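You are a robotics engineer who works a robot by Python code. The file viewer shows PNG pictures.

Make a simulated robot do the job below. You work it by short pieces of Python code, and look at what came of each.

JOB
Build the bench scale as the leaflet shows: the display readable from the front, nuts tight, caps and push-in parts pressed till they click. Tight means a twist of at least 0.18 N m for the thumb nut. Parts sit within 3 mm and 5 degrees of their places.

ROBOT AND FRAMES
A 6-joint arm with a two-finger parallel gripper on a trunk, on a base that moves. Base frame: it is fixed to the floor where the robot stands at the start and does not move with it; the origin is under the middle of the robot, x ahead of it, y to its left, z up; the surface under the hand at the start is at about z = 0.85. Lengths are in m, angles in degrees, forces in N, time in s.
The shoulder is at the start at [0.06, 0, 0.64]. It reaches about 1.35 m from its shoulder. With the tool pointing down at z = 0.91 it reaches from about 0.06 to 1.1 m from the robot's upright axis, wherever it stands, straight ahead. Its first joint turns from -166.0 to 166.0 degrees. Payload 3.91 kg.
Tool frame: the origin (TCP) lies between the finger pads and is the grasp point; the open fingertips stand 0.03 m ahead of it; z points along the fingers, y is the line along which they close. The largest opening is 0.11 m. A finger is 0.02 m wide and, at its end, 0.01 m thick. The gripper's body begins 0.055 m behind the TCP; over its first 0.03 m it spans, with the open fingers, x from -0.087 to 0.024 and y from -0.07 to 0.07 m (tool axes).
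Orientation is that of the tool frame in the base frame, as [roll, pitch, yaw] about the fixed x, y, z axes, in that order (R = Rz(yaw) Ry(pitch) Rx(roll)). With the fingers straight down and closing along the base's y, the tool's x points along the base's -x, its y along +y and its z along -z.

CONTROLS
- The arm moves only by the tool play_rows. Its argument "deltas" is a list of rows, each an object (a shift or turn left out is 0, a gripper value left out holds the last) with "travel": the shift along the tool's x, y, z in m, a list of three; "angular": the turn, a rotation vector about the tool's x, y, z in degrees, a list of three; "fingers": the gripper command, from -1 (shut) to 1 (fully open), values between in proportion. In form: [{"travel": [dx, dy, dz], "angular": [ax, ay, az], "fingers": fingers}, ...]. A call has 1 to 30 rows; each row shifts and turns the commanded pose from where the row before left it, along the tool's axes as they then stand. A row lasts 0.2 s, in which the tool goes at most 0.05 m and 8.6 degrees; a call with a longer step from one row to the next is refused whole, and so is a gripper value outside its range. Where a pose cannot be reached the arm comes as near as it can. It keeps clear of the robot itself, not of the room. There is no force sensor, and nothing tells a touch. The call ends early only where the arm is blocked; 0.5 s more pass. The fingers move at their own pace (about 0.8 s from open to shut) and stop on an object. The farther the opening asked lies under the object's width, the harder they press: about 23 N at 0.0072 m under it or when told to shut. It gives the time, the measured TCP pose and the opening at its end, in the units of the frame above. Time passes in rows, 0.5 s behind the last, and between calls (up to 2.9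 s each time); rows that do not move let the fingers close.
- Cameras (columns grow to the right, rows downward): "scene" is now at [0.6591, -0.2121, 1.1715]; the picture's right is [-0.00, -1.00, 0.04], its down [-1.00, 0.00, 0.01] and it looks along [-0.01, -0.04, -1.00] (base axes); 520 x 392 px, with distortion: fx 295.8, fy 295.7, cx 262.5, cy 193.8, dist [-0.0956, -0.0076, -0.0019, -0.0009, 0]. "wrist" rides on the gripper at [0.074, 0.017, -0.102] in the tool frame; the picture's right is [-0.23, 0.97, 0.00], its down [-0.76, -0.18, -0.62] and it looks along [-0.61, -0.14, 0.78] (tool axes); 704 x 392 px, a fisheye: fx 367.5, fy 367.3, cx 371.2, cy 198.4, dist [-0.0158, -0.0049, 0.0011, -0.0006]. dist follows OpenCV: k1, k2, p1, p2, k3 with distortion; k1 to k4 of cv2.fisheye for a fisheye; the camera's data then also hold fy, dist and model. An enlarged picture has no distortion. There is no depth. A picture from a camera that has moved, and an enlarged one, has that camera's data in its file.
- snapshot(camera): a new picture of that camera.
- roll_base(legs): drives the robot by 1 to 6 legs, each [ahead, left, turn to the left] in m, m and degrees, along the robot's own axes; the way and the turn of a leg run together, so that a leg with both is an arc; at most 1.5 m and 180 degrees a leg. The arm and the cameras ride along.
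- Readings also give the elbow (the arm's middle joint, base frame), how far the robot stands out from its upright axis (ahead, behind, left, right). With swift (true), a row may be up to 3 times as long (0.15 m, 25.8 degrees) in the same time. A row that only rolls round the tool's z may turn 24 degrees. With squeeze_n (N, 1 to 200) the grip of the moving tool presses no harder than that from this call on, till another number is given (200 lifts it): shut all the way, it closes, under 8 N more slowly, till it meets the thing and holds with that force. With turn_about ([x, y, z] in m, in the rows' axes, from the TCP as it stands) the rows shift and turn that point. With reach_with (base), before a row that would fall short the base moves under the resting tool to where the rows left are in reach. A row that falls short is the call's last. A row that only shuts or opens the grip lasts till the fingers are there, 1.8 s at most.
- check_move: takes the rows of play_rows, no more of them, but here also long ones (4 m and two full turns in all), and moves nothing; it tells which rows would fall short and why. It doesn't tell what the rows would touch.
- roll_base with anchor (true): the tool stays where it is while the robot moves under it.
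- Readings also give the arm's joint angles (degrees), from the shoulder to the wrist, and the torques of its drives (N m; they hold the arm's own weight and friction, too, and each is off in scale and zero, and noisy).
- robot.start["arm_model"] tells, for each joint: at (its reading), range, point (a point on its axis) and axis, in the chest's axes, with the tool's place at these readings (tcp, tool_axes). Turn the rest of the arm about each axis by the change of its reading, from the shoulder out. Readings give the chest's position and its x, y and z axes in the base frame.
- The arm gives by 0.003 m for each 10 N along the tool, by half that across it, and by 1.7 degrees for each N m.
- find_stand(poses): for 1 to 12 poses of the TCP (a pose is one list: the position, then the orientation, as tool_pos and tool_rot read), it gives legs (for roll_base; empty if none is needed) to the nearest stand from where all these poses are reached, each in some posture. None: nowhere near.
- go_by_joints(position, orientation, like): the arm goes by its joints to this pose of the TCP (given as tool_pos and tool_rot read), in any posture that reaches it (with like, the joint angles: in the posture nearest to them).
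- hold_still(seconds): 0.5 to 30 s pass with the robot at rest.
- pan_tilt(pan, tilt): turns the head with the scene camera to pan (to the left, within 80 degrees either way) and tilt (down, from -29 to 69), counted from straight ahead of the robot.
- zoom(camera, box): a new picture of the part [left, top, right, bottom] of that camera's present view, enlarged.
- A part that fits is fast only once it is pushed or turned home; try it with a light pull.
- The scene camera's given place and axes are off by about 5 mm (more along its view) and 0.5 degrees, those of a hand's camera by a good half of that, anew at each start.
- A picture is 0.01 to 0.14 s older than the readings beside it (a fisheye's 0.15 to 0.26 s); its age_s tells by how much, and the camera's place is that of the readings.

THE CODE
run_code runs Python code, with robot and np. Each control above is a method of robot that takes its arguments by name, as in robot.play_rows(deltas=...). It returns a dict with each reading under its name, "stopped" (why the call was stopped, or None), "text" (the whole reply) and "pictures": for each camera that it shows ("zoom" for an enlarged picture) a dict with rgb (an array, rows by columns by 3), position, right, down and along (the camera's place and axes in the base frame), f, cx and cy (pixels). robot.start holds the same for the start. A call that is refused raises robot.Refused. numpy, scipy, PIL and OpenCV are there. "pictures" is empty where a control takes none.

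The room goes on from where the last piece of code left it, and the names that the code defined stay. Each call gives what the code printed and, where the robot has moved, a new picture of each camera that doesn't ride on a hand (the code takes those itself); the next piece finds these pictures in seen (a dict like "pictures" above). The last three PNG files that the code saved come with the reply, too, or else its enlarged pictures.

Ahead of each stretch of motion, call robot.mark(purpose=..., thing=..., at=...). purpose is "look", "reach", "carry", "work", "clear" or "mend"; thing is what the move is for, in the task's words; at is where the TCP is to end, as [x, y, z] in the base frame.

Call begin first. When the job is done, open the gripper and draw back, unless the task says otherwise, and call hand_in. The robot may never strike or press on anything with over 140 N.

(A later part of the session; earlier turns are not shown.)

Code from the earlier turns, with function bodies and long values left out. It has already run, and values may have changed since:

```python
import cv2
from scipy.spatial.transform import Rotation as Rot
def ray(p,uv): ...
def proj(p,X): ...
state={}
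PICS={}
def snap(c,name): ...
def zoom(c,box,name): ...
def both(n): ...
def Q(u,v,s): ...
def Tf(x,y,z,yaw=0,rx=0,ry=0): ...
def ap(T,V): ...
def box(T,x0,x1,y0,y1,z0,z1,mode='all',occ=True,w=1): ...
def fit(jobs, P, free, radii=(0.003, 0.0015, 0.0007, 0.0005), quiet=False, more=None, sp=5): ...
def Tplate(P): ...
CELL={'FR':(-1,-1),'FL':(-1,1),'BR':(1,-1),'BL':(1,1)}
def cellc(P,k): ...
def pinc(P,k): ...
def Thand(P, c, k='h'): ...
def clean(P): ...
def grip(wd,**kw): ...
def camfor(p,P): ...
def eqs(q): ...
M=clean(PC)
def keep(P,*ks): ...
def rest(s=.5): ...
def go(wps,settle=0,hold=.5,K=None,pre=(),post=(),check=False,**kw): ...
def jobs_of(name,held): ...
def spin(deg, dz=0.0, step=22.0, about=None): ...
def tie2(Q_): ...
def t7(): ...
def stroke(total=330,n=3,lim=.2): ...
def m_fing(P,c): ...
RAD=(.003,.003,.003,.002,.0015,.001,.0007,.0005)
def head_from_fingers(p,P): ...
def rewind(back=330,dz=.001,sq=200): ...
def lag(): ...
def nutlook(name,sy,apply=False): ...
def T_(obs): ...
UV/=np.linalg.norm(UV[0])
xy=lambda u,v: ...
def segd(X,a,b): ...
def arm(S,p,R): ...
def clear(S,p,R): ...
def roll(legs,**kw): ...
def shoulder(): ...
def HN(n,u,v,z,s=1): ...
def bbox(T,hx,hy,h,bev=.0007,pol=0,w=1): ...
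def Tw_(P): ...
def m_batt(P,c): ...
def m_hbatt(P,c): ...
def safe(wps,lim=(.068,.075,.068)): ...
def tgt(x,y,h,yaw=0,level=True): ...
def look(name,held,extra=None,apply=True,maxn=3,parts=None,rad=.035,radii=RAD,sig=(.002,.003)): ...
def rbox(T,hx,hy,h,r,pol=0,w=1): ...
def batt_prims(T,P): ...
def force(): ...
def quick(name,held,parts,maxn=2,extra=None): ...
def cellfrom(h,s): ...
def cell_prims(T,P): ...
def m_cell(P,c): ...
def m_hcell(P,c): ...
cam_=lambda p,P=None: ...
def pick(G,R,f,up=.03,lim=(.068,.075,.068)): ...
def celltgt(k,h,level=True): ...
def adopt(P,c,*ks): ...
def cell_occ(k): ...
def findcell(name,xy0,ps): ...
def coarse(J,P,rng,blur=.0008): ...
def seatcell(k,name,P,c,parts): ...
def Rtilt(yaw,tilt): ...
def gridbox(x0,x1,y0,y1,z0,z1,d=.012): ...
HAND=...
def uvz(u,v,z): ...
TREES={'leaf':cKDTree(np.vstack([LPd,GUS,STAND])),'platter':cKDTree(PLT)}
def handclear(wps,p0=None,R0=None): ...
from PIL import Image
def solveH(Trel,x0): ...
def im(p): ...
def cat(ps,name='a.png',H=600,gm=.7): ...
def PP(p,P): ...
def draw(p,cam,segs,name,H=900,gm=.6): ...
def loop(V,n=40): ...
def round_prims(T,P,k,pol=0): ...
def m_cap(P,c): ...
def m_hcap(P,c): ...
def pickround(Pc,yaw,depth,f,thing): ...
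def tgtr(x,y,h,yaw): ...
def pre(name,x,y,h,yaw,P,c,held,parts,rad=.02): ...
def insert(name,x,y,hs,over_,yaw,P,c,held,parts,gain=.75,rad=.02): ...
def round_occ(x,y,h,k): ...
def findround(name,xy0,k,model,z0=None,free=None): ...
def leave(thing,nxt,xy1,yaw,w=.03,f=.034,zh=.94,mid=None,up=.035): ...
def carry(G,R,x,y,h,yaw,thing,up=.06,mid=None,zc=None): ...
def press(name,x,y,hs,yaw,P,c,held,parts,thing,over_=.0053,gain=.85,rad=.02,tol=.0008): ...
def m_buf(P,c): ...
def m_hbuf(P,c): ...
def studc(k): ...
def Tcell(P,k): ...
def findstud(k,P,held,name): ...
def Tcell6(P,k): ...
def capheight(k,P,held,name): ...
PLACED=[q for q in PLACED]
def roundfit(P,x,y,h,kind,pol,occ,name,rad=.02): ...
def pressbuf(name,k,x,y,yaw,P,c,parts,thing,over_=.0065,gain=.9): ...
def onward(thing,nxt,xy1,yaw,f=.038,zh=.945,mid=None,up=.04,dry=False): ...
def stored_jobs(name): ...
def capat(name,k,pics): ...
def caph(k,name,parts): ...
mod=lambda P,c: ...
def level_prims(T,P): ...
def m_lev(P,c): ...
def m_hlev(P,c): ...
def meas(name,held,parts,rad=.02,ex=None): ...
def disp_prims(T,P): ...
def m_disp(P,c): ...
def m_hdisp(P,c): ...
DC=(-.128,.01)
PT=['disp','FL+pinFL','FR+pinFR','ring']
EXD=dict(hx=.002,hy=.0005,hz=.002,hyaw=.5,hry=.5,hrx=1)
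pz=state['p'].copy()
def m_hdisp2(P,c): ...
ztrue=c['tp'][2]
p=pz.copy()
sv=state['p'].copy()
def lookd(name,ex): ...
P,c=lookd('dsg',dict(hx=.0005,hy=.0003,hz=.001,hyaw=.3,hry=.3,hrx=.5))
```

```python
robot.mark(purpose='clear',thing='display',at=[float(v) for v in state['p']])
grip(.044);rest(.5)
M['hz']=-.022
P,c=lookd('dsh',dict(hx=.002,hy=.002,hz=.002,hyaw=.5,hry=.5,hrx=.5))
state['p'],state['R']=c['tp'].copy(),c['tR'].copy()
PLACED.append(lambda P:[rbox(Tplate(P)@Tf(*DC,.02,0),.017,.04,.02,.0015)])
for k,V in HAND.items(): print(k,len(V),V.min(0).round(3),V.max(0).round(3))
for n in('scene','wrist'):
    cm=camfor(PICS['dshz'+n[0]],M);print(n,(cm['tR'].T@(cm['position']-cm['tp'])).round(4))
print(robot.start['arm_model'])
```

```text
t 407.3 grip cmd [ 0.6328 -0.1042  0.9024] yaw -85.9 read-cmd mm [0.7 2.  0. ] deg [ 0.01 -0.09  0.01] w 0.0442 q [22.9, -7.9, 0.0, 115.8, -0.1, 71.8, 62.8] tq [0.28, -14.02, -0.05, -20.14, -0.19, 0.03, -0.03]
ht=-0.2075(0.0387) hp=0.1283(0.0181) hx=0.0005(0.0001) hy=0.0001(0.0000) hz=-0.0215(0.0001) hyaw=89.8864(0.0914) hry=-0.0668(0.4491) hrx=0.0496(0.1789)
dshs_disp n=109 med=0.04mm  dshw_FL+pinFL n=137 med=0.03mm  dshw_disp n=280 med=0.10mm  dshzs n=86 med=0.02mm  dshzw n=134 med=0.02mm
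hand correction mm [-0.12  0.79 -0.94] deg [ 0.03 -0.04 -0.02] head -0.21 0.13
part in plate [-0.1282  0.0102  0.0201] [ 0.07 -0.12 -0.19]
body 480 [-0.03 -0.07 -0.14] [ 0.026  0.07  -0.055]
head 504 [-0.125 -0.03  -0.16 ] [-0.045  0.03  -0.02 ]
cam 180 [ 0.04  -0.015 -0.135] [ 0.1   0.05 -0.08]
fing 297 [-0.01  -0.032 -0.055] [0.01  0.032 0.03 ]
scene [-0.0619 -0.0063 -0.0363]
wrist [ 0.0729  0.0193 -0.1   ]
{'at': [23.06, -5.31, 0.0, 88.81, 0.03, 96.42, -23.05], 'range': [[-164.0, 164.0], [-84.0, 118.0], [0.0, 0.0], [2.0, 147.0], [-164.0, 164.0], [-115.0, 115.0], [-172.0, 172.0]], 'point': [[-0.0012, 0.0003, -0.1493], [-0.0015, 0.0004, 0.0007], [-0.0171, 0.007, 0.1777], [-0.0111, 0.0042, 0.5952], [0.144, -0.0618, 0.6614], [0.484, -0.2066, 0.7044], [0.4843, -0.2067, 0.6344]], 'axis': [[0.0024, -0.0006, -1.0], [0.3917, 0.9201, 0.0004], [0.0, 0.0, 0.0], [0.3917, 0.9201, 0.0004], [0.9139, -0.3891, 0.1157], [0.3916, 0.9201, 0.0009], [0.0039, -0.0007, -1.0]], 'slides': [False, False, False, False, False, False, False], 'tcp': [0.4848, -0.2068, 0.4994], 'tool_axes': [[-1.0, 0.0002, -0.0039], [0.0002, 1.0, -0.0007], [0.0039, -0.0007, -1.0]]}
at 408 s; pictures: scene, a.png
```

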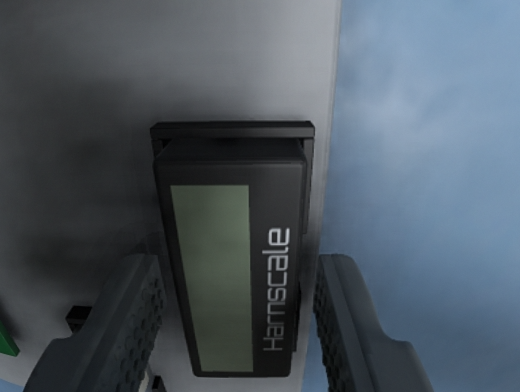

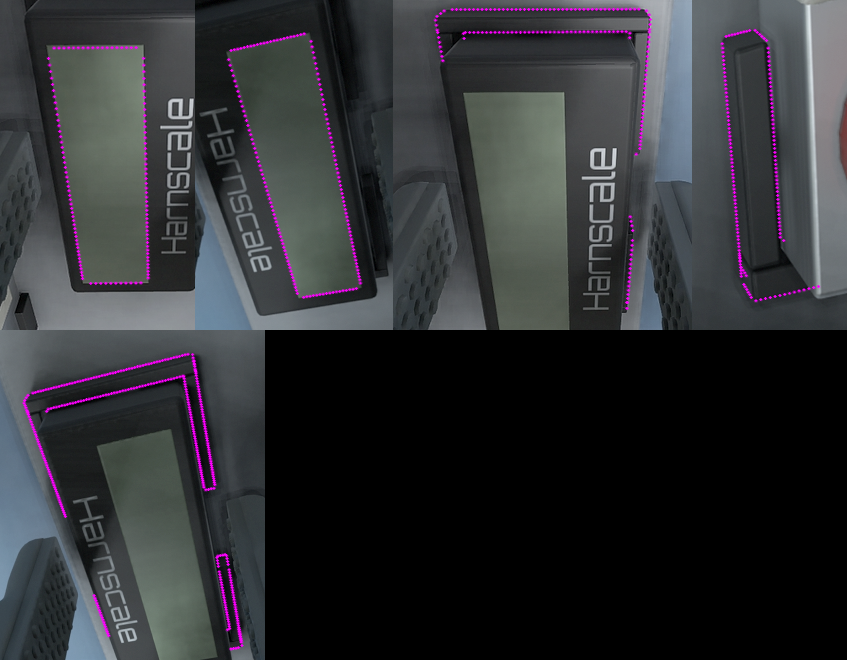

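```python
def plat_prims(T,P,mode='all'): return [box(T,-P['Px'],P['Px'],-P['Py'],P['Py'],-P['Ph'],0,mode)]
def Tq(P): return Tf(P['qx'],P['qy'],P['qz'],P['qyaw'])
def m_plat(P,c): return plat_prims(Tq(P),P)
cq=xy(.7275,-.458)
M.update(Px=.091,Py=.126,Ph=.013,qx=cq[0],qy=cq[1],qz=.890,qyaw=-17.3)
names=['cA0s','cA0w','pl_a','pl_b','pl_c','pl_e','pl_f','pl_g','pl_h','pl_i','pl_k','pl_l']
print([(n,PICS[n]['t'],PICS[n]['rgb'].shape[:2]) for n in names])
def dr(p,P,V,H=380,gm=.6):
    cm=camfor(p,P);x=p['rgb'];s=H/x.shape[0];x=cv2.resize(x,None,fx=s,fy=s,interpolation=cv2.INTER_CUBIC);x=(255*(x/255.)**gm).astype(np.uint8).copy()
    for W_,col in V:
        W_=W_[((W_-cm['position'])@cm['along'])/np.linalg.norm(W_-cm['position'],axis=1)>.45]
        if len(W_)==0: continue
        U=(proj(cm,W_).reshape(-1,2)+.5)*s-.5
        for u in U:
            if np.all(np.abs(u)<5000): cv2.circle(x,(int(round(u[0])),int(round(u[1]))),1,col,-1)
    return x
def tile(ims,name,Wd=1800):
    rows=[[]];w=0
    for x in ims:
        if w+x.shape[1]>Wd: rows.append([]);w=0
        rows[-1].append(x);w+=x.shape[1]
    out=[np.pad(np.hstack(r),((0,0),(0,Wd-sum(x.shape[1] for x in r)),(0,0))) for r in rows]
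    Image.fromarray(np.vstack(out)).save(name)
def plat_wire(T,P,n=60):
    a_,b_=P['Px'],P['Py']
    return [(ap(T,loop([[a_,b_,z],[a_,-b_,z],[-a_,-b_,z],[-a_,b_,z]],n)),col) for z,col in((0,(255,0,255)),(-P['Ph'],(0,255,0)))]
tile([dr(PICS[n],M,plat_wire(Tq(M),M)) for n in names],'a.png')
```

```text
[('cA0s', 235.0, (392, 520)), ('cA0w', 235.0, (392, 704)), ('pl_a', 296.5, (392, 520)), ('pl_b', 296.5, (704, 704)), ('pl_c', 296.5, (704, 704)), ('pl_e', 298.7, (392, 520)), ('pl_f', 298.7, (704, 704)), ('pl_g', 298.7, (704, 704)), ('pl_h', 377.1, (392, 520)), ('pl_i', 377.1, (704, 704)), ('pl_k', 379.5, (392, 520)), ('pl_l', 379.5, (704, 704))]
at 408 s; pictures: a.png
```

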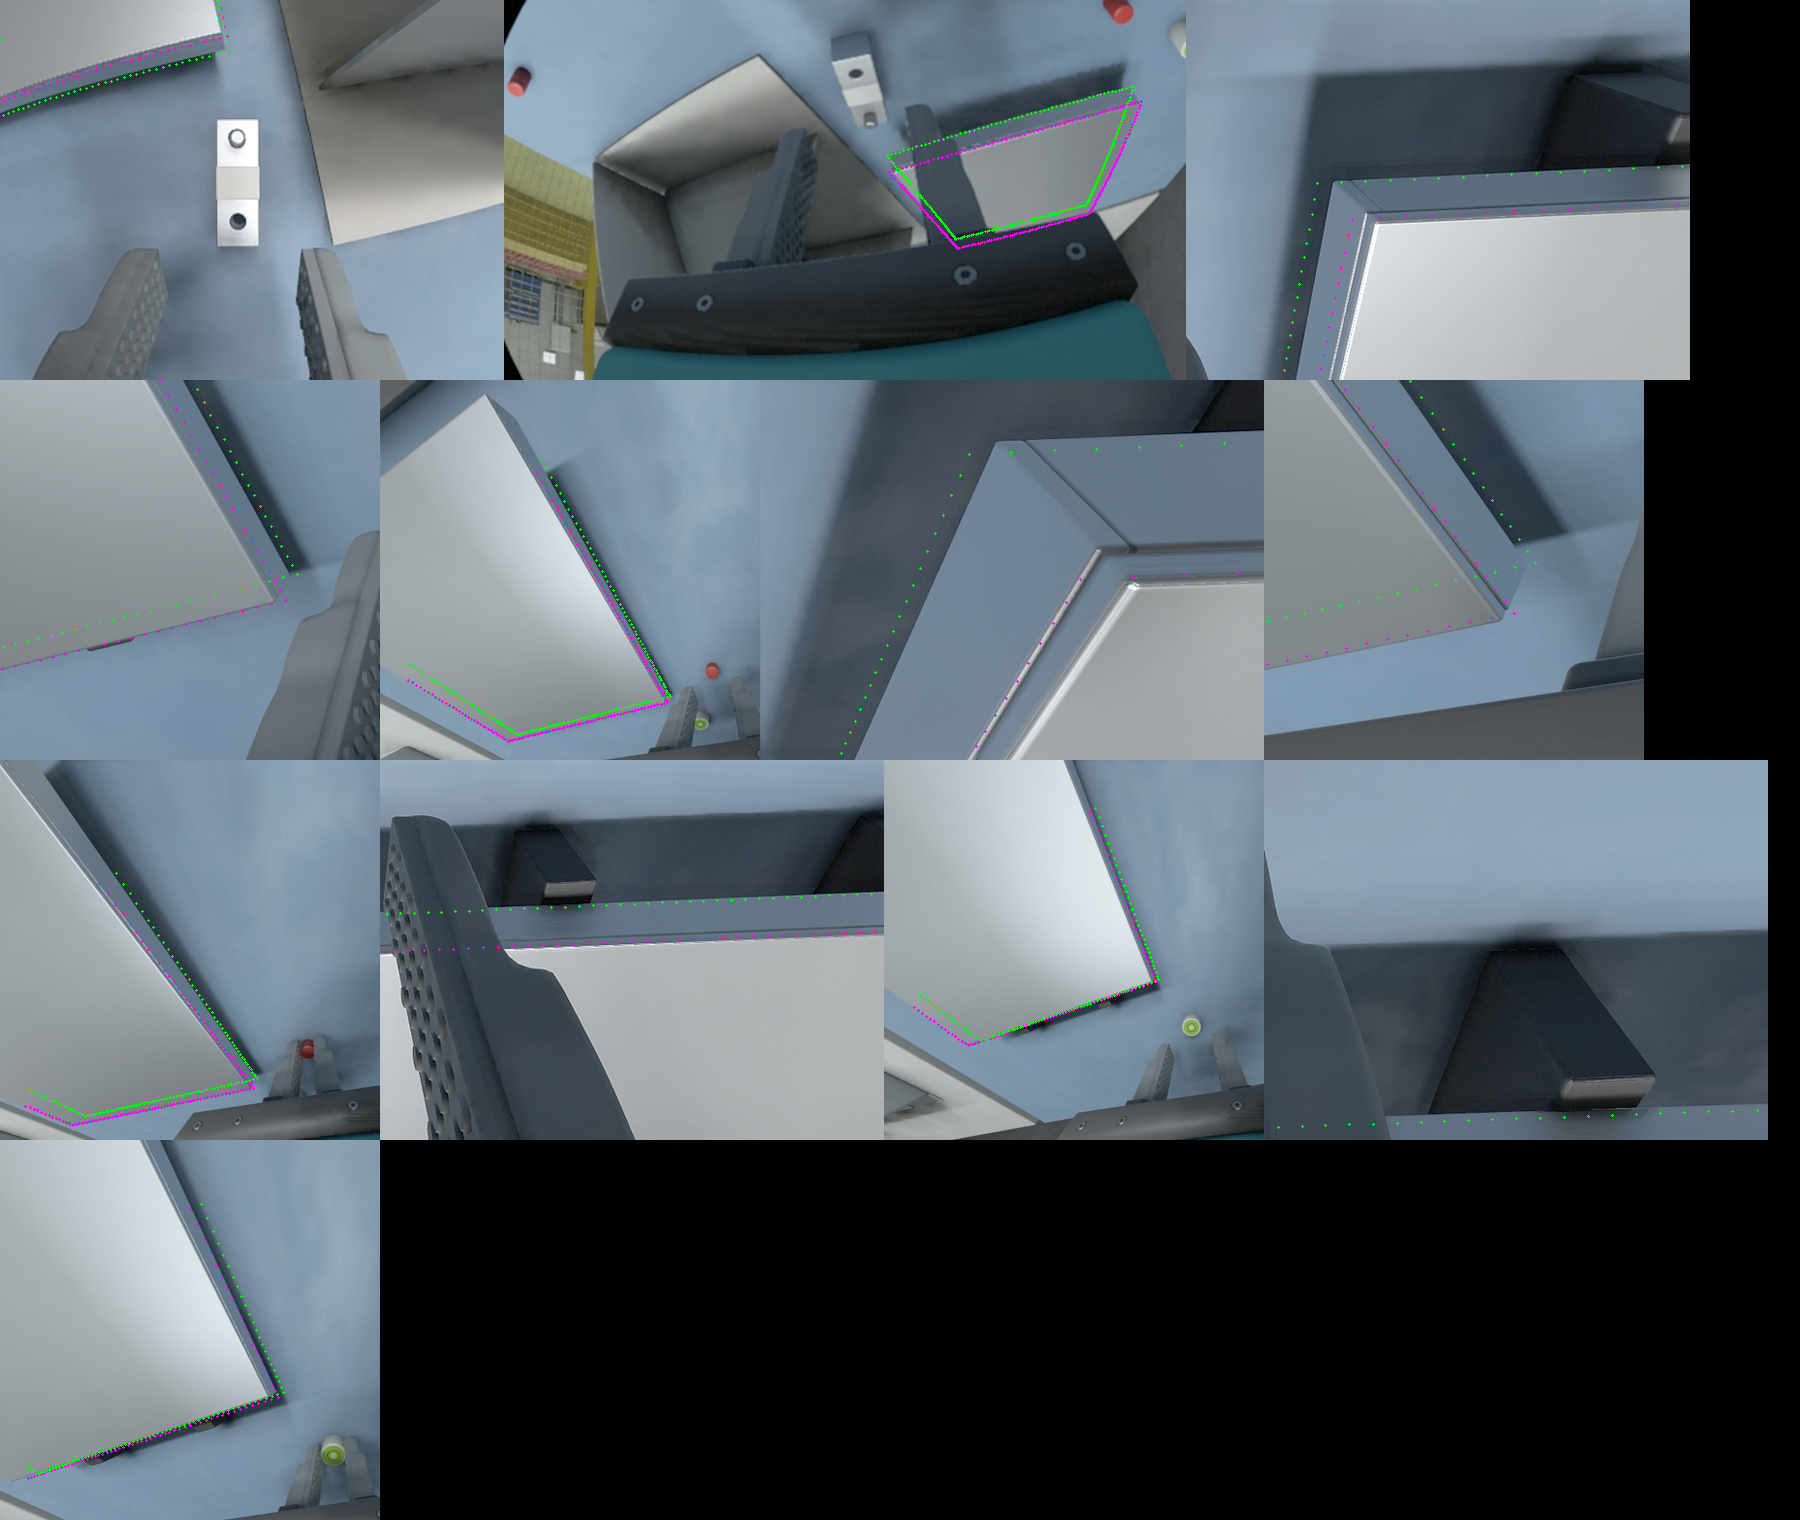

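```python
names=['cA0s','cA0w','pl_a','pl_b','pl_c','pl_e','pl_f','pl_g','pl_h','pl_i','pl_k','pl_l']
J=[(PICS[n],m_plat) for n in names]
free=dict(qx=.003,qy=.003,qz=.002,qyaw=1,Px=.002,Py=.002,Ph=.002,ht=.05,hp=.05)
P0=dict(M,ht=-.1,hp=.05);cq=xy(.7285,-.459);P0.update(qx=cq[0],qy=cq[1],Py=.125,Px=.09)
for t in sorted({PICS[n]['t'] for n in names}):
    for i in range(6): P0['st%s_%d'%(t,i)]=0.;free['st%s_%d'%(t,i)]=.001 if i<3 else .002
Pq=fit(J,P0,free,radii=(.003,.002,.002,.0015,.001,.001,.0007,.0007),quiet=True)
print({k:round(Pq[k],4) for k in free})
print(Pq['_sd'] if '_sd' in Pq and not isinstance(Pq['_sd'],dict) else {k:round(v,4) for k,v in Pq['_sd'].items() if not k.startswith('st')})
tile([dr(PICS[n],Pq,plat_wire(Tq(Pq),Pq)) for n in names],'a.png')
```

```text
{'qx': np.float64(0.5587), 'qy': np.float64(-0.6553), 'qz': np.float64(0.8898), 'qyaw': np.float64(-17.2912), 'Px': np.float64(0.0899), 'Py': np.float64(0.1253), 'Ph': np.float64(0.0148), 'ht': np.float64(-0.1), 'hp': np.float64(0.05), 'st235.0_0': np.float64(0.0003), 'st235.0_1': np.float64(-0.0001), 'st235.0_2': np.float64(0.0006), 'st235.0_3': np.float64(-0.0006), 'st235.0_4': np.float64(-0.0003), 'st235.0_5': np.float64(0.0006), 'st296.5_0': np.float64(-0.0002), 'st296.5_1': np.float64(0.0002), 'st296.5_2': np.float64(-0.0005), 'st296.5_3': np.float64(0.0001), 'st296.5_4': np.float64(0.0001), 'st296.5_5': np.float64(-0.0006), 'st298.7_0': np.float64(0.0), 'st298.7_1': np.float64(0.0), 'st298.7_2': np.float64(0.0), 'st298.7_3': np.float64(0.0), 'st298.7_4': np.float64(0.0), 'st298.7_5': np.float64(0.0), 'st377.1_0': np.float64(0.0), 'st377.1_1': np.float64(0.0), 'st377.1_2': np.float64(0.0), 'st377.1_3': np.float64(0.0), 'st377.1_4': np.float64(0.0), 'st377.1_5': np.float64(0.0), 'st379.5_0': np.float64(0.0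), 'st379.5_1': np.float64(0.0), 'st379.5_2': np.float64(0.0), 'st379.5_3': np.float64(0.0), 'st379.5_4': np.float64(0.0), 'st379.5_5': np.float64(0.0)}
{'qx': np.float64(0.0008), 'qy': np.float64(0.0017), 'qz': np.float64(0.001), 'qyaw': np.float64(0.1095), 'Px': np.float64(0.0006), 'Py': np.float64(0.0008), 'Ph': np.float64(0.0002), 'ht': np.float64(0.05), 'hp': np.float64(0.05)}
at 408 s; pictures: a.png
```

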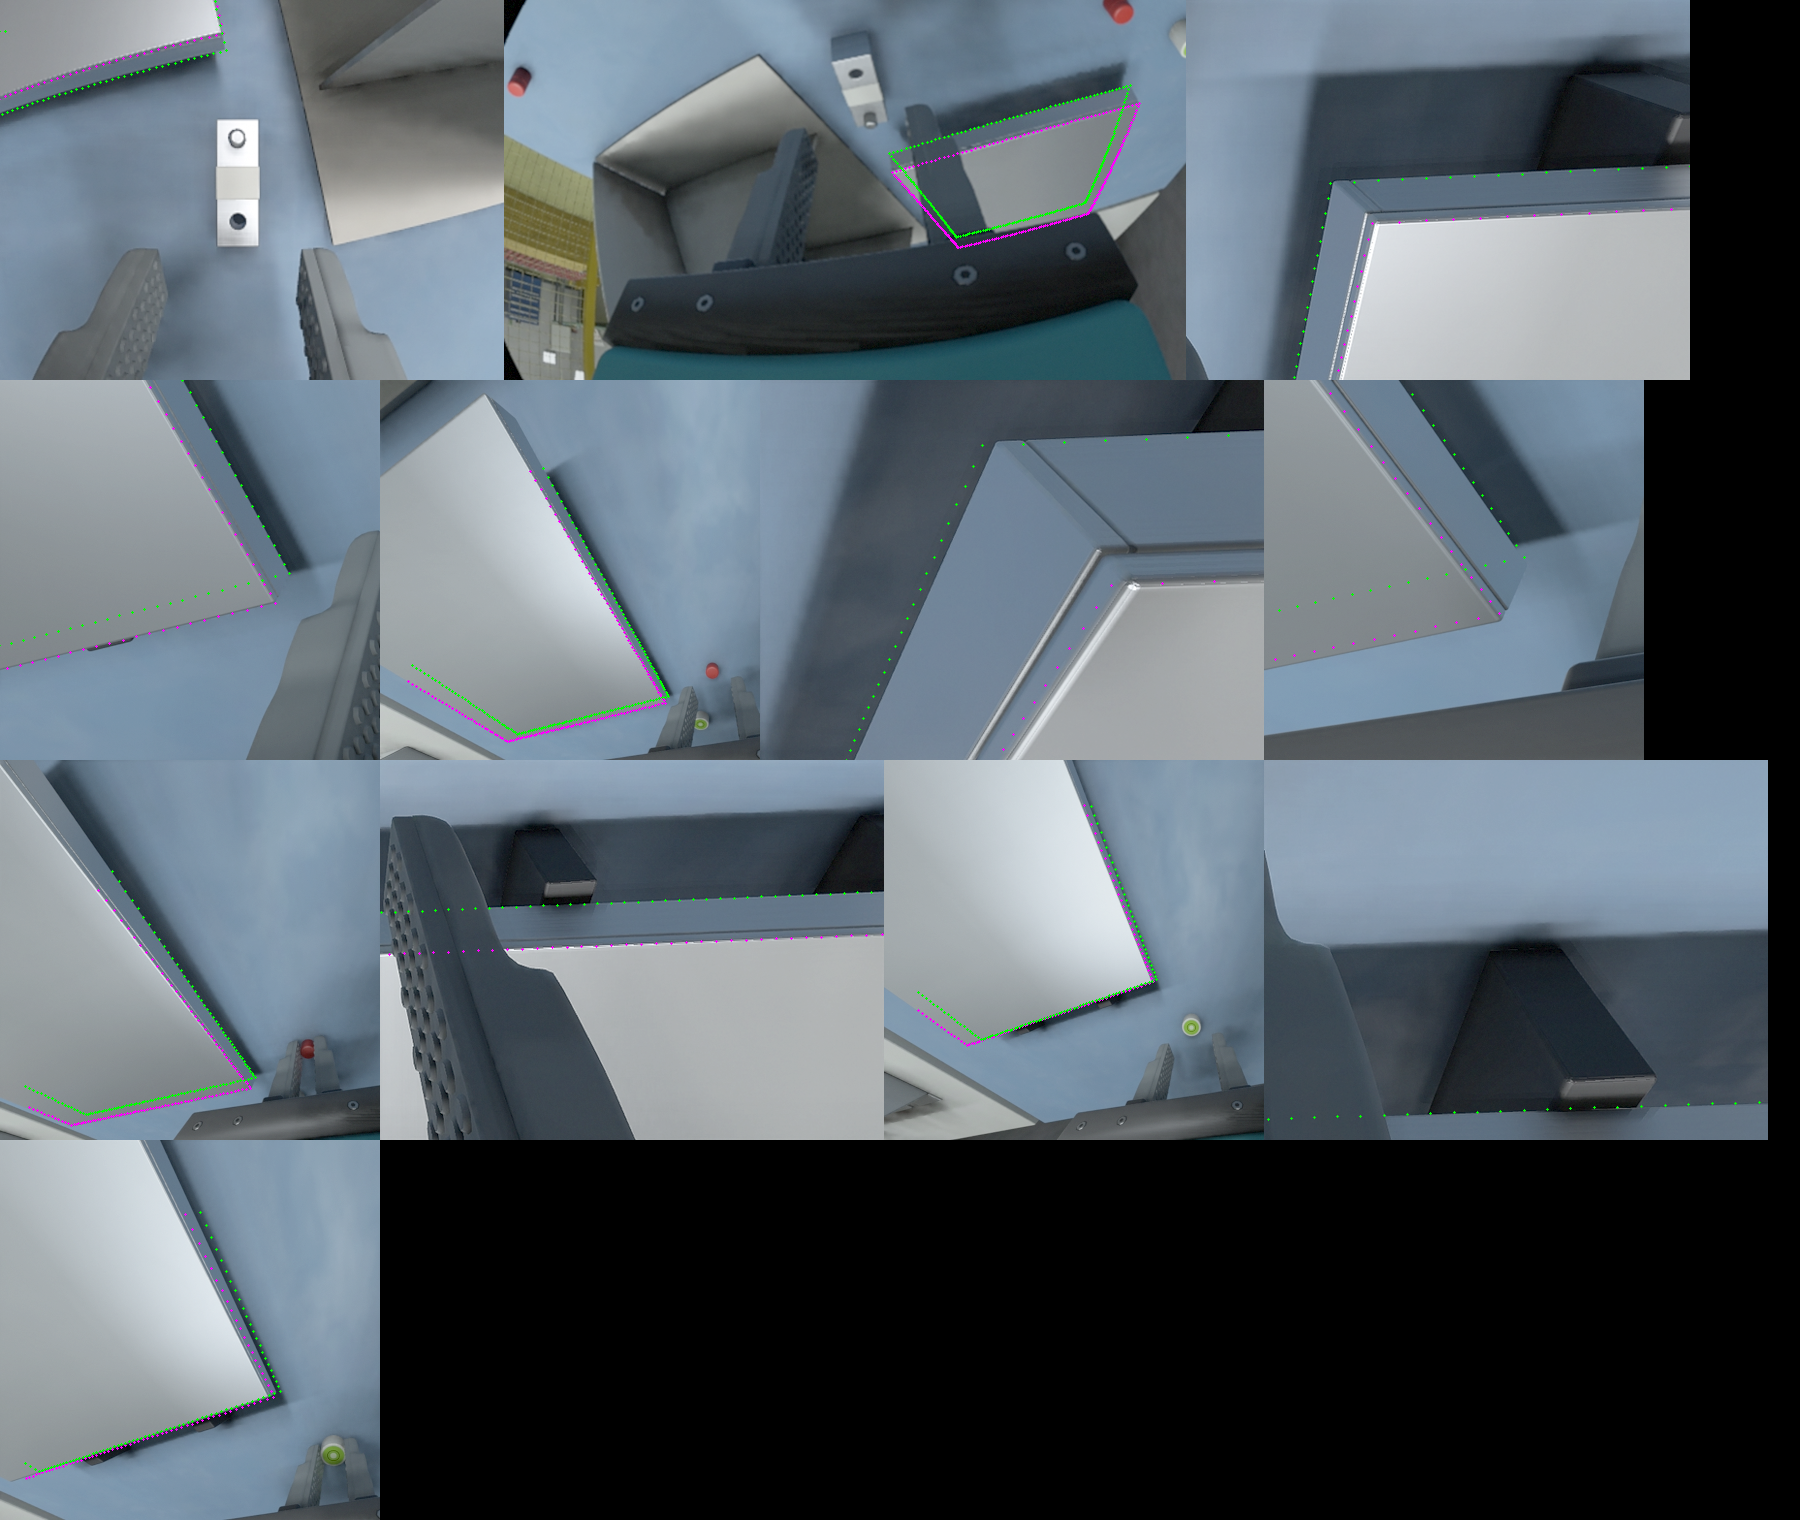

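```python
def seg(T,A,B,n,w=1):
    V=ap(T,np.linspace(np.array(A,float),np.array(B,float),n+1))
    return [dict(V=V[i:i+2],E=[(0,1)],occ=False,w=w) for i in range(n)]
def plat_prims(T,P,top=True,bot=True):
    a_,b_,h=P['Px'],P['Py'],P['Ph'];o=[]
    C=[(a_,b_),(a_,-b_),(-a_,-b_),(-a_,b_)]
    for i in range(4):
        A,B=C[i],C[(i+1)%4];n=8 if i%2==0 else 6
        if top: o+=seg(T,[*A,0],[*B,0],n)
        if bot: o+=seg(T,[*A,-h],[*B,-h],n)
    o.append(box(T,-a_+.0003,a_-.0003,-b_+.0003,b_-.0003,-h+.0003,-.0003,'none'))
    return o
P0=dict(clean(Pq),ht=-.1,hp=.05)
for t in sorted({PICS[n]['t'] for n in names}):
    for i in range(6): P0['st%s_%d'%(t,i)]=0.
Pq=fit(J,P0,free,radii=(.002,.0015,.001,.001,.0007,.0007))
tile([dr(PICS[n],Pq,plat_wire(Tq(Pq),Pq)) for n in names],'a.png')
```

```text
qx=0.5586(0.0005) qy=-0.6562(0.0005) qz=0.8897(0.0005) qyaw=-17.3082(0.0563) Px=0.0898(0.0001) Py=0.1252(0.0002) Ph=0.0149(0.0000) ht=-0.0942(0.0448) hp=-0.0462(0.0158)
cA0s n=87 med=0.07mm  cA0w n=85 med=0.15mm  pl_a n=192 med=0.09mm  pl_b n=264 med=0.01mm  pl_c n=358 med=0.05mm  pl_e n=172 med=0.04mm  pl_f n=255 med=0.02mm  pl_g n=335 med=0.04mm  pl_h n=123 med=0.04mm  pl_i n=248 med=0.13mm  pl_k n=57 med=0.04mm  pl_l n=274 med=0.06mm
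at 408 s; pictures: a.png
```

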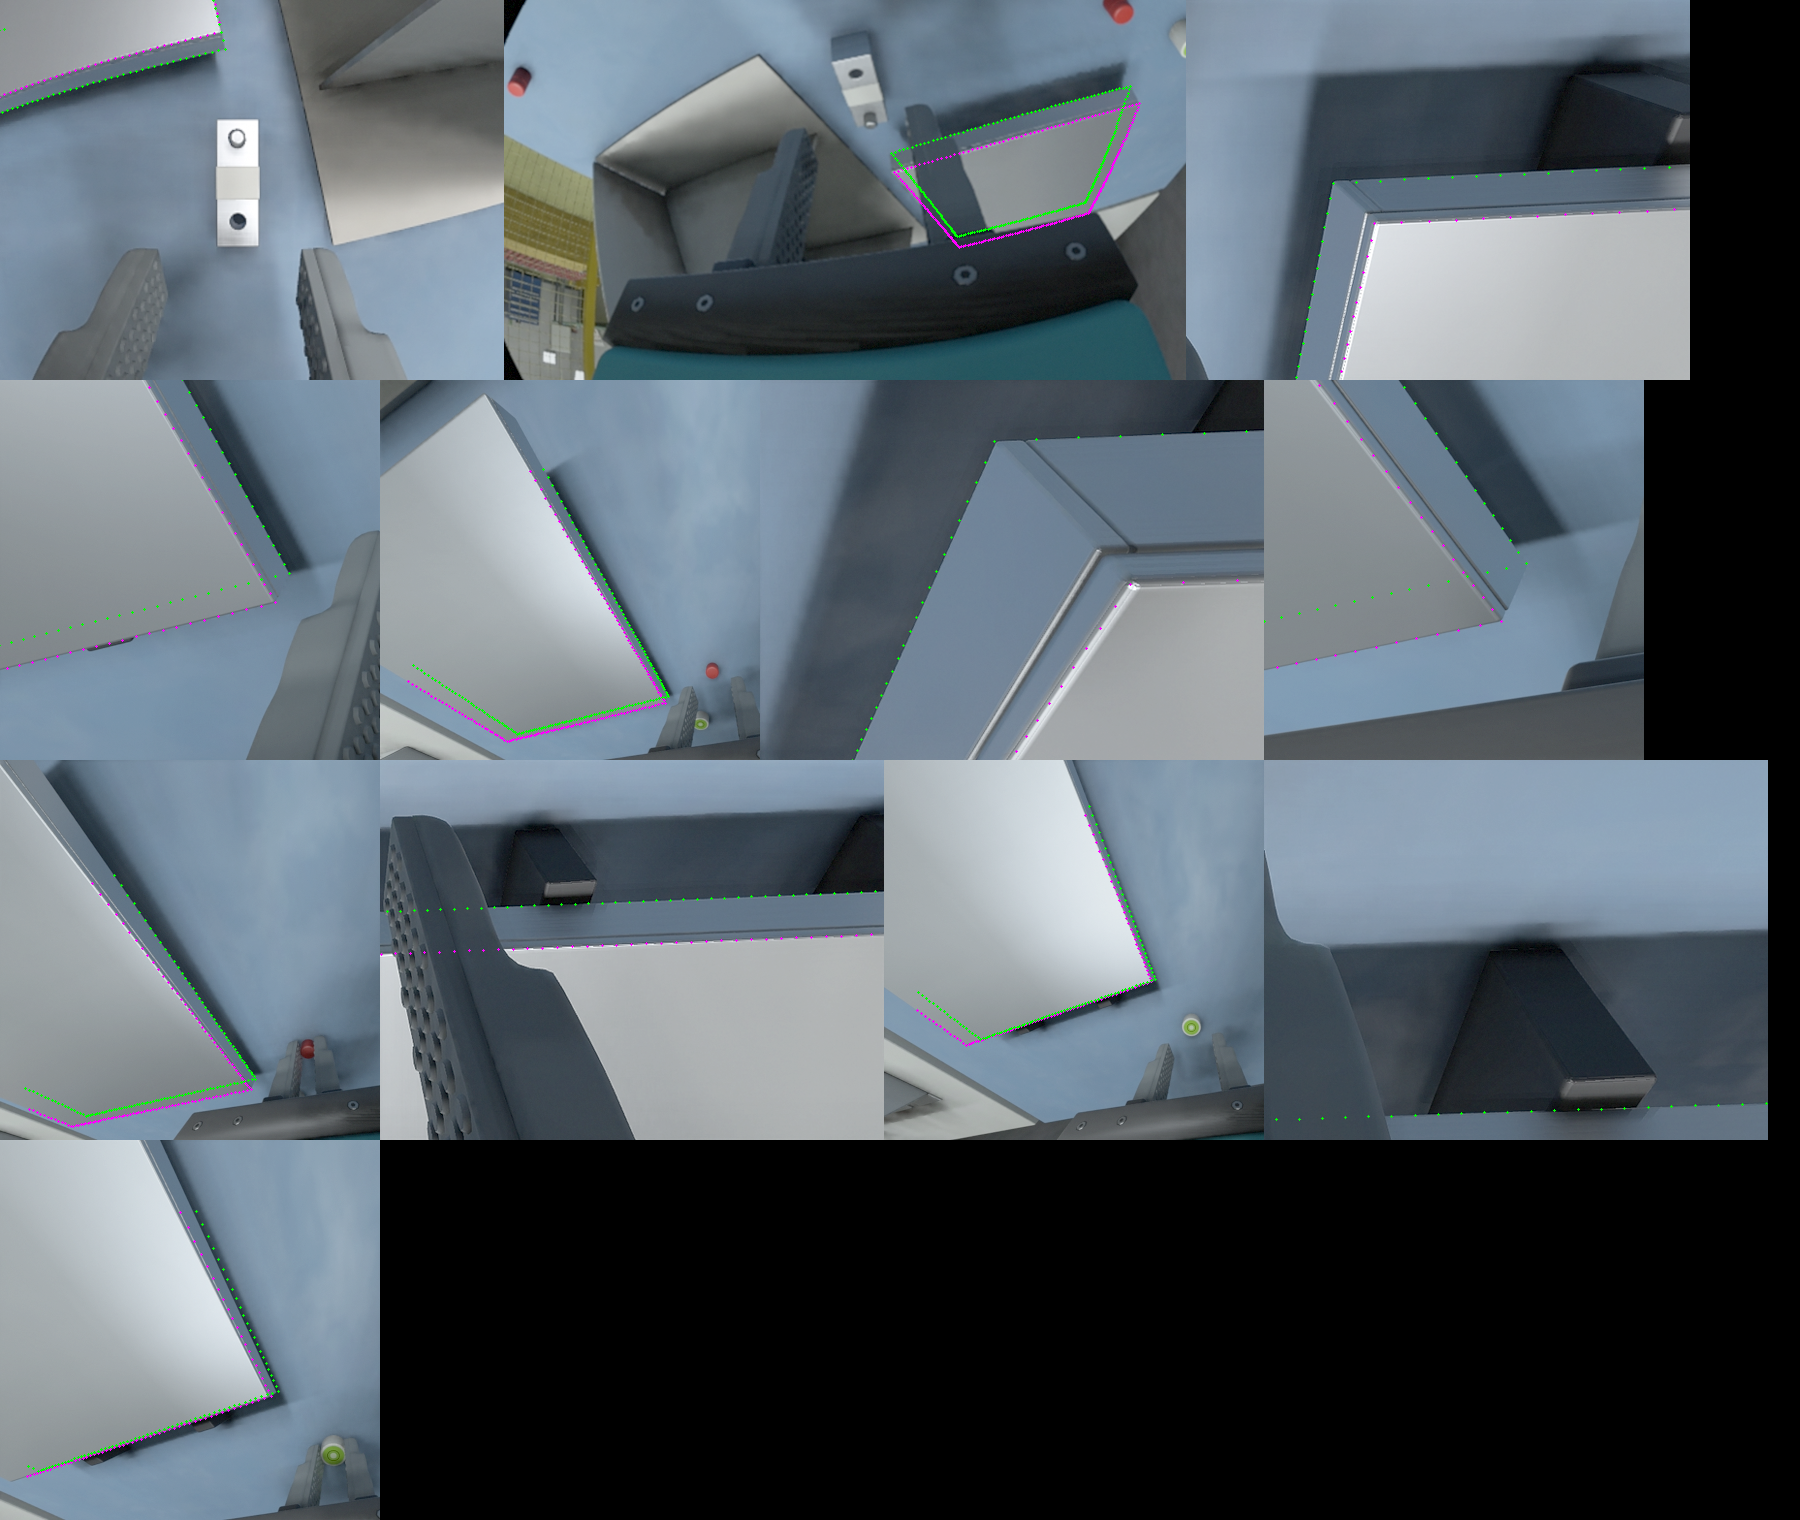

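```python
for k in('qx','qy','qz','qyaw'): M[k]=float(Pq[k])
M.update(Px=.09,Py=.125,Ph=.015)
Ti=np.linalg.inv(Tq(Pq))
def onplane(n,uv,axis,val):
    cm=camfor(PICS[n],Pq);o=ap(Ti,np.array([cm['position']]))[0];d=Ti[:3,:3]@ray(cm,np.array(uv,float))[0];t=(val-o[axis])/d[axis];return (o+d*t).round(4)
s=380/392
for nm,(u,v) in dict(corner_bot=(997-760,442-380),seam_bot=(1024-760,441-380),seam_top=(1135-760,549-380),corner_seam=(1101-760,549-380),corner_top=(1133-760,585-380)).items(): print(nm,onplane('pl_e',Q(u,v,s),0,Pq['Px']))
for nm,(u,v),z in [('railL top l',(1563-1264,1080-760),-.015),('railL top r',(1655-1264,1076-760),-.015),('railL bot l',(1490-1264,951-760),-.04),('railL bot r',(1562-1264,949-760),-.04)]: print(nm,onplane('pl_k',Q(u,v,s),2,z))
print('railR bot l',onplane('pl_h',Q(863-380,816-760,s),2,-.04),'railL bot',onplane('pl_h',Q(515-380,830-760,s),2,-.04))
cat([PICS['pl_e'],PICS['pl_i']],'a.png',H=800,gm=.6)
x=PICS['cA0w']['rgb'];print(state['q'])
```

```text
corner_bot [ 0.0898  0.1251 -0.0147]
seam_bot [ 0.0898  0.1224 -0.0147]
seam_top [ 0.0898  0.1222 -0.0029]
corner_seam [ 0.0898  0.1249 -0.003 ]
corner_top [0.0898 0.1251 0.0001]
railL top l [ 0.1     0.0672 -0.015 ]
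railL top r [ 0.1002  0.0513 -0.015 ]
railL bot l [ 0.0987  0.0651 -0.04  ]
railL bot r [ 0.0985  0.0496 -0.04  ]
railR bot l [ 0.0984 -0.0544 -0.04  ] railL bot [ 0.099   0.0674 -0.04  ]
[22.9, -7.9, 0.0, 115.8, -0.1, 71.8, 62.8]
at 408 s; pictures: a.png
```

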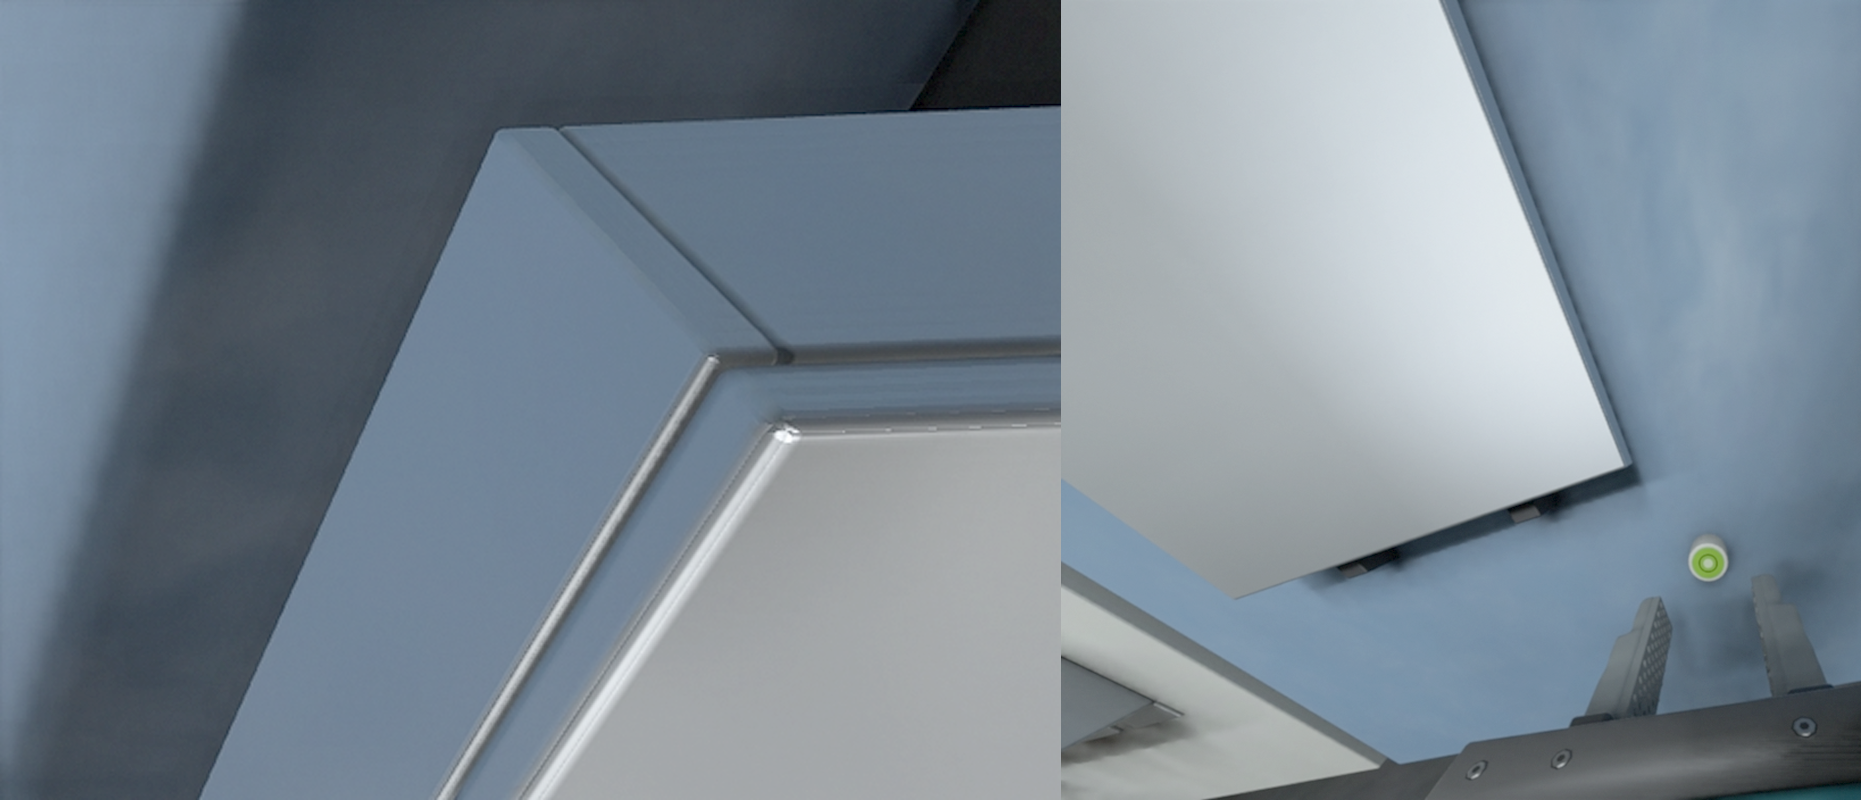

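```python
a0,b0=both('fg')
z1=zoom('scene',[0,230,260,392],'fg_l');z2_=zoom('scene',[280,230,520,392],'fg_r')
cat([PICS['k3vs'],a0],'a.png',H=784,gm=.55)
def toolhit(p,uv,xv):
    cm=camfor(p,M);o=cm['tR'].T@(cm['position']-cm['tp']);d=cm['tR'].T@ray(cm,np.array(uv,float))[0];return (o+d*(xv-o[0])/d[0]).round(4)
p=PICS['k3vs'];print(p['w'])
for uv in[(168,255),(150,255),(135,262),(122,280),(104,315),(92,337),(68,341),(55,358),(42,385),(308,255),(328,255),(345,262),(358,290),(368,325),(376,340),(398,344),(408,365),(420,390)]: print(uv,toolhit(p,uv,-.01))
```

```text
0.0379
(168, 255) [-0.01    0.0193  0.0287]
(150, 255) [-0.01    0.0244  0.0286]
(135, 262) [-0.01    0.0276  0.0255]
(122, 280) [-0.01    0.0284  0.0185]
(104, 315) [-0.01    0.0281  0.0073]
(92, 337) [-0.01    0.0282  0.0014]
(68, 341) [-0.01    0.0329 -0.0001]
(55, 358) [-0.01    0.0336 -0.0043]
(42, 385) [-0.01    0.0333 -0.0104]
(308, 255) [-0.01   -0.0196  0.0286]
(328, 255) [-0.01   -0.0252  0.0284]
(345, 262) [-0.01   -0.0292  0.0253]
(358, 290) [-0.01   -0.0298  0.0149]
(368, 325) [-0.01   -0.0291  0.0046]
(376, 340) [-0.01   -0.0296  0.0009]
(398, 344) [-0.01   -0.0338 -0.0004]
(408, 365) [-0.01   -0.034  -0.0051]
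(420, 390) [-0.01   -0.0342 -0.0103]
at 408 s; pictures: none, as the robot has not moved
```

```python
pw=PICS['k3vw']
for uv in[(130,288),(612,220),(104,355),(653,293)]: print(uv,toolhit(pw,uv,.024))
def Rside(yaw,th):
    c_,s_=np.cos(np.radians(th)),np.sin(np.radians(th))
    return Rot.from_euler('z',yaw,degrees=True).as_matrix()@np.array([[-1,0,0],[0,s_,-c_],[0,-c_,-s_]]).T
def pinch(B,yaw,th,d,off):
    R=Rside(yaw,th);return B+(d-.03)*R[:,2]-off*R[:,1],R
from scipy.spatial import cKDTree
def cyl(x,y,r,z0,z1): return np.array([[x+r*np.cos(t)*k,y+r*np.sin(t)*k,z] for t in np.linspace(0,6.28,16) for z in np.linspace(z0,z1,5) for k in(1,.5)])
def gb(x0,x1,y0,y1,z0,z1,s=.005): return np.array([[x,y,z] for x in np.linspace(x0,x1,max(2,int((x1-x0)/s)+1)) for y in np.linspace(y0,y1,max(2,int((y1-y0)/s)+1)) for z in np.linspace(z0,z1,max(2,int((z1-z0)/s)+1))])
SC=[gb(-.156,.10,-.155,.115,-.002,0)]+[cyl(*studc(k),.011,.02,.04) for k in CELL]+[cyl(*pinc(M,k),.008,.02,.034) for k in CELL]+[gb(cellc(M,k)[0]-.01,cellc(M,k)[0]+.01,cellc(M,k)[1]-.03,cellc(M,k)[1]+.03,0,.02) for k in CELL]+[cyl(0,y,.0126,.009,.025) for y in(-.05,.05)]+[gb(-.027,.027,-.064,.064,.006,.009),gb(-.012,.012,-.016,.016,.009,.027),gb(-.145,-.111,-.03,.05,0,.02),cyl(-.128,-.1,.012,0,.018),gb(-.024,.024,-.123,-.097,0,.02)]
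TREES['scale']=cKDTree(ap(Tplate(M),np.vstack(SC)))
HAND['wrist']=np.vstack([cyl(0,0,.06,-.265,-.14),cyl(0,0,.06,-.22,-.19)])
HAND['body']=np.vstack([HAND['body'],gb(-.087,.024,-.07,.07,-.085,-.055,.014)[:0]])
TH,DD,WO,MG=18.,.032,.080,.0025
B0=ap(Tq(M),np.array([[0,.125,-.015]]))[0]
Gp,Rp=pinch(B0,M['qyaw'],TH,DD,WO/2-MG);Hp=Gp-Rp[:,2]*.052+[0,0,.004];print(Gp,Hp,UV@Hp[:2])
p0=state['p'].copy()
from scipy.spatial.transform import Slerp
def rmix(Ra,Rb,t): return Slerp([0,1],Rot.from_matrix([Ra,Rb]))(t).as_matrix()
wps=[dict(p=p0+[0,0,.06],R=state['R'],v=.025,r=.03),dict(p=[.65,-.27,1.01],R=rmix(state['R'],Rp,.6),f=WO,r=.05),dict(p=Hp+[.004,.012,.035],R=Rp,r=.02),dict(p=Hp,v=.012)]
handclear(wps);safe(wps)
handclear([dict(p=Gp)],Hp,Rp)
def rowsto(poses):
    p,R=state['p'].copy(),state['R'].copy();o=[]
    for p1,R1 in poses:
        o.append(dict(travel=(R.T@(p1-p)).tolist(),angular=Rot.from_matrix(R.T@R1).as_rotvec(degrees=True).tolist()));p,R=p1,R1
    return o
Bs=ap(Tplate(M),np.array([[0,.105,.028]]))[0]
test=[(np.array(w['p']),w.get('R',Rp)) for w in wps]+[(Gp,Rp),pinch(B0+[0,0,.12]-.03*np.r_[UV[1],0],M['qyaw'],TH,DD,.0075),pinch(B0+[0,0,.25]-.1*np.r_[UV[1],0],M['qyaw'],60,DD,.0075),pinch(Bs+[0,-.12,.25],M['pyaw'],60,DD,.0075),pinch(Bs+[0,-.02,.1],M['pyaw'],TH,DD,.0075),pinch(Bs,M['pyaw'],TH,DD,.02)]
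print(robot.check_move(deltas=rowsto(test))['text'])
S=shoulder()
for p,R in test: print((clear(S,p,R)*1e3).round())
```

```text
(130, 288) [ 0.024  -0.0529 -0.0567]
(612, 220) [ 0.024   0.0543 -0.057 ]
(104, 355) [ 0.024  -0.0517 -0.0762]
(653, 293) [ 0.024   0.0543 -0.0747]
[ 0.5918 -0.5497  0.9098] [ 0.6065 -0.5025  0.9298] [ 0.7284 -0.2997]
19 {'body/table': 30, 'head/table': 57, 'head/platter': 62, 'head/scale': 45, 'cam/table': 56, 'cam/leaf': 62, 'fing/table': 40, 'fing/platter': 13, 'fing/scale': 11, 'wrist/table': 66, 'wrist/scale': 52}
clearance mm [185. 409. 187.]
3 {'body/table': 10, 'body/platter': 44, 'head/table': 37, 'head/platter': 10, 'cam/table': 36, 'cam/leaf': 40, 'cam/platter': 69, 'fing/table': 20, 'fing/platter': 1, 'wrist/table': 46, 'wrist/scale': 50}
every row is in reach
[326. 472. 250.]
[260. 444. 215.]
[191. 417. 194.]
[185. 409. 187.]
[151. 394. 178.]
[125. 404. 188.]
[163. 341. 163.]
[410. 452. 222.]
[513. 458. 221.]
[525. 456. 208.]
at 408 s; pictures: scene
```

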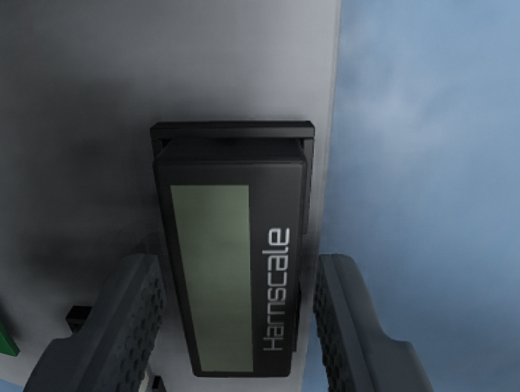

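```python
robot.mark(purpose='reach',thing='platter',at=[float(v) for v in Hp])
go(wps);tq0=np.array(state['tq'])
a0,b0=both('p0')
tile([dr(b0,M,plat_wire(Tq(M),M),H=700),dr(a0,M,plat_wire(Tq(M),M),H=700)],'a.png',Wd=2200)
```

```text
t 413.1 rows 19 cmd [ 0.6065 -0.5025  0.9298] yaw -17.3 read-cmd mm [ 2.9  0.5 -0.3] deg [0.22 0.04 0.51] w 0.08 q [39.5, 8.9, 0.0, 109.9, -83.8, 61.9, 23.7] tq [0.39, -30.86, 0.27, -19.92, -1.07, 0.58, 0.02]
at 413 s; pictures: scene
```

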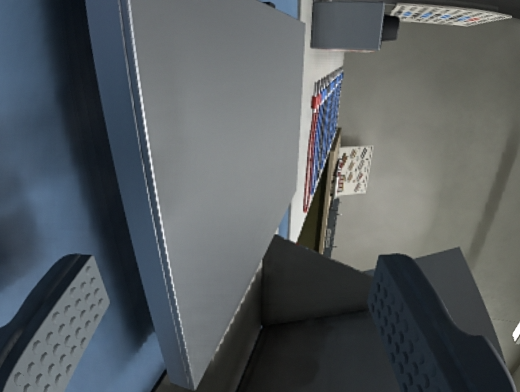

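```python
def platpics(name,T,extra=()):
    out=[]
    for cname,(Wd,Hd),bx in (('scene',(520,392),(173,130)),('wrist',(704,392),(130,130))):
        p=snap(cname,name+cname[0]);cm=camfor(p,M);out.append(p)
    return out
zs=[zoom('scene',b_,'p0z%d'%i) for i,b_ in enumerate([[40,0,213,130],[230,0,403,130],[200,130,373,260],[110,262,283,392],[70,130,243,260]])]
J=[(p,m_plat) for p in zs+[a0]]
tile([dr(p,M,plat_wire(Tq(M),M),H=400) for p in zs+[a0]],'a.png',Wd=1700)
```

```text
at 413 s; pictures: a.png
```

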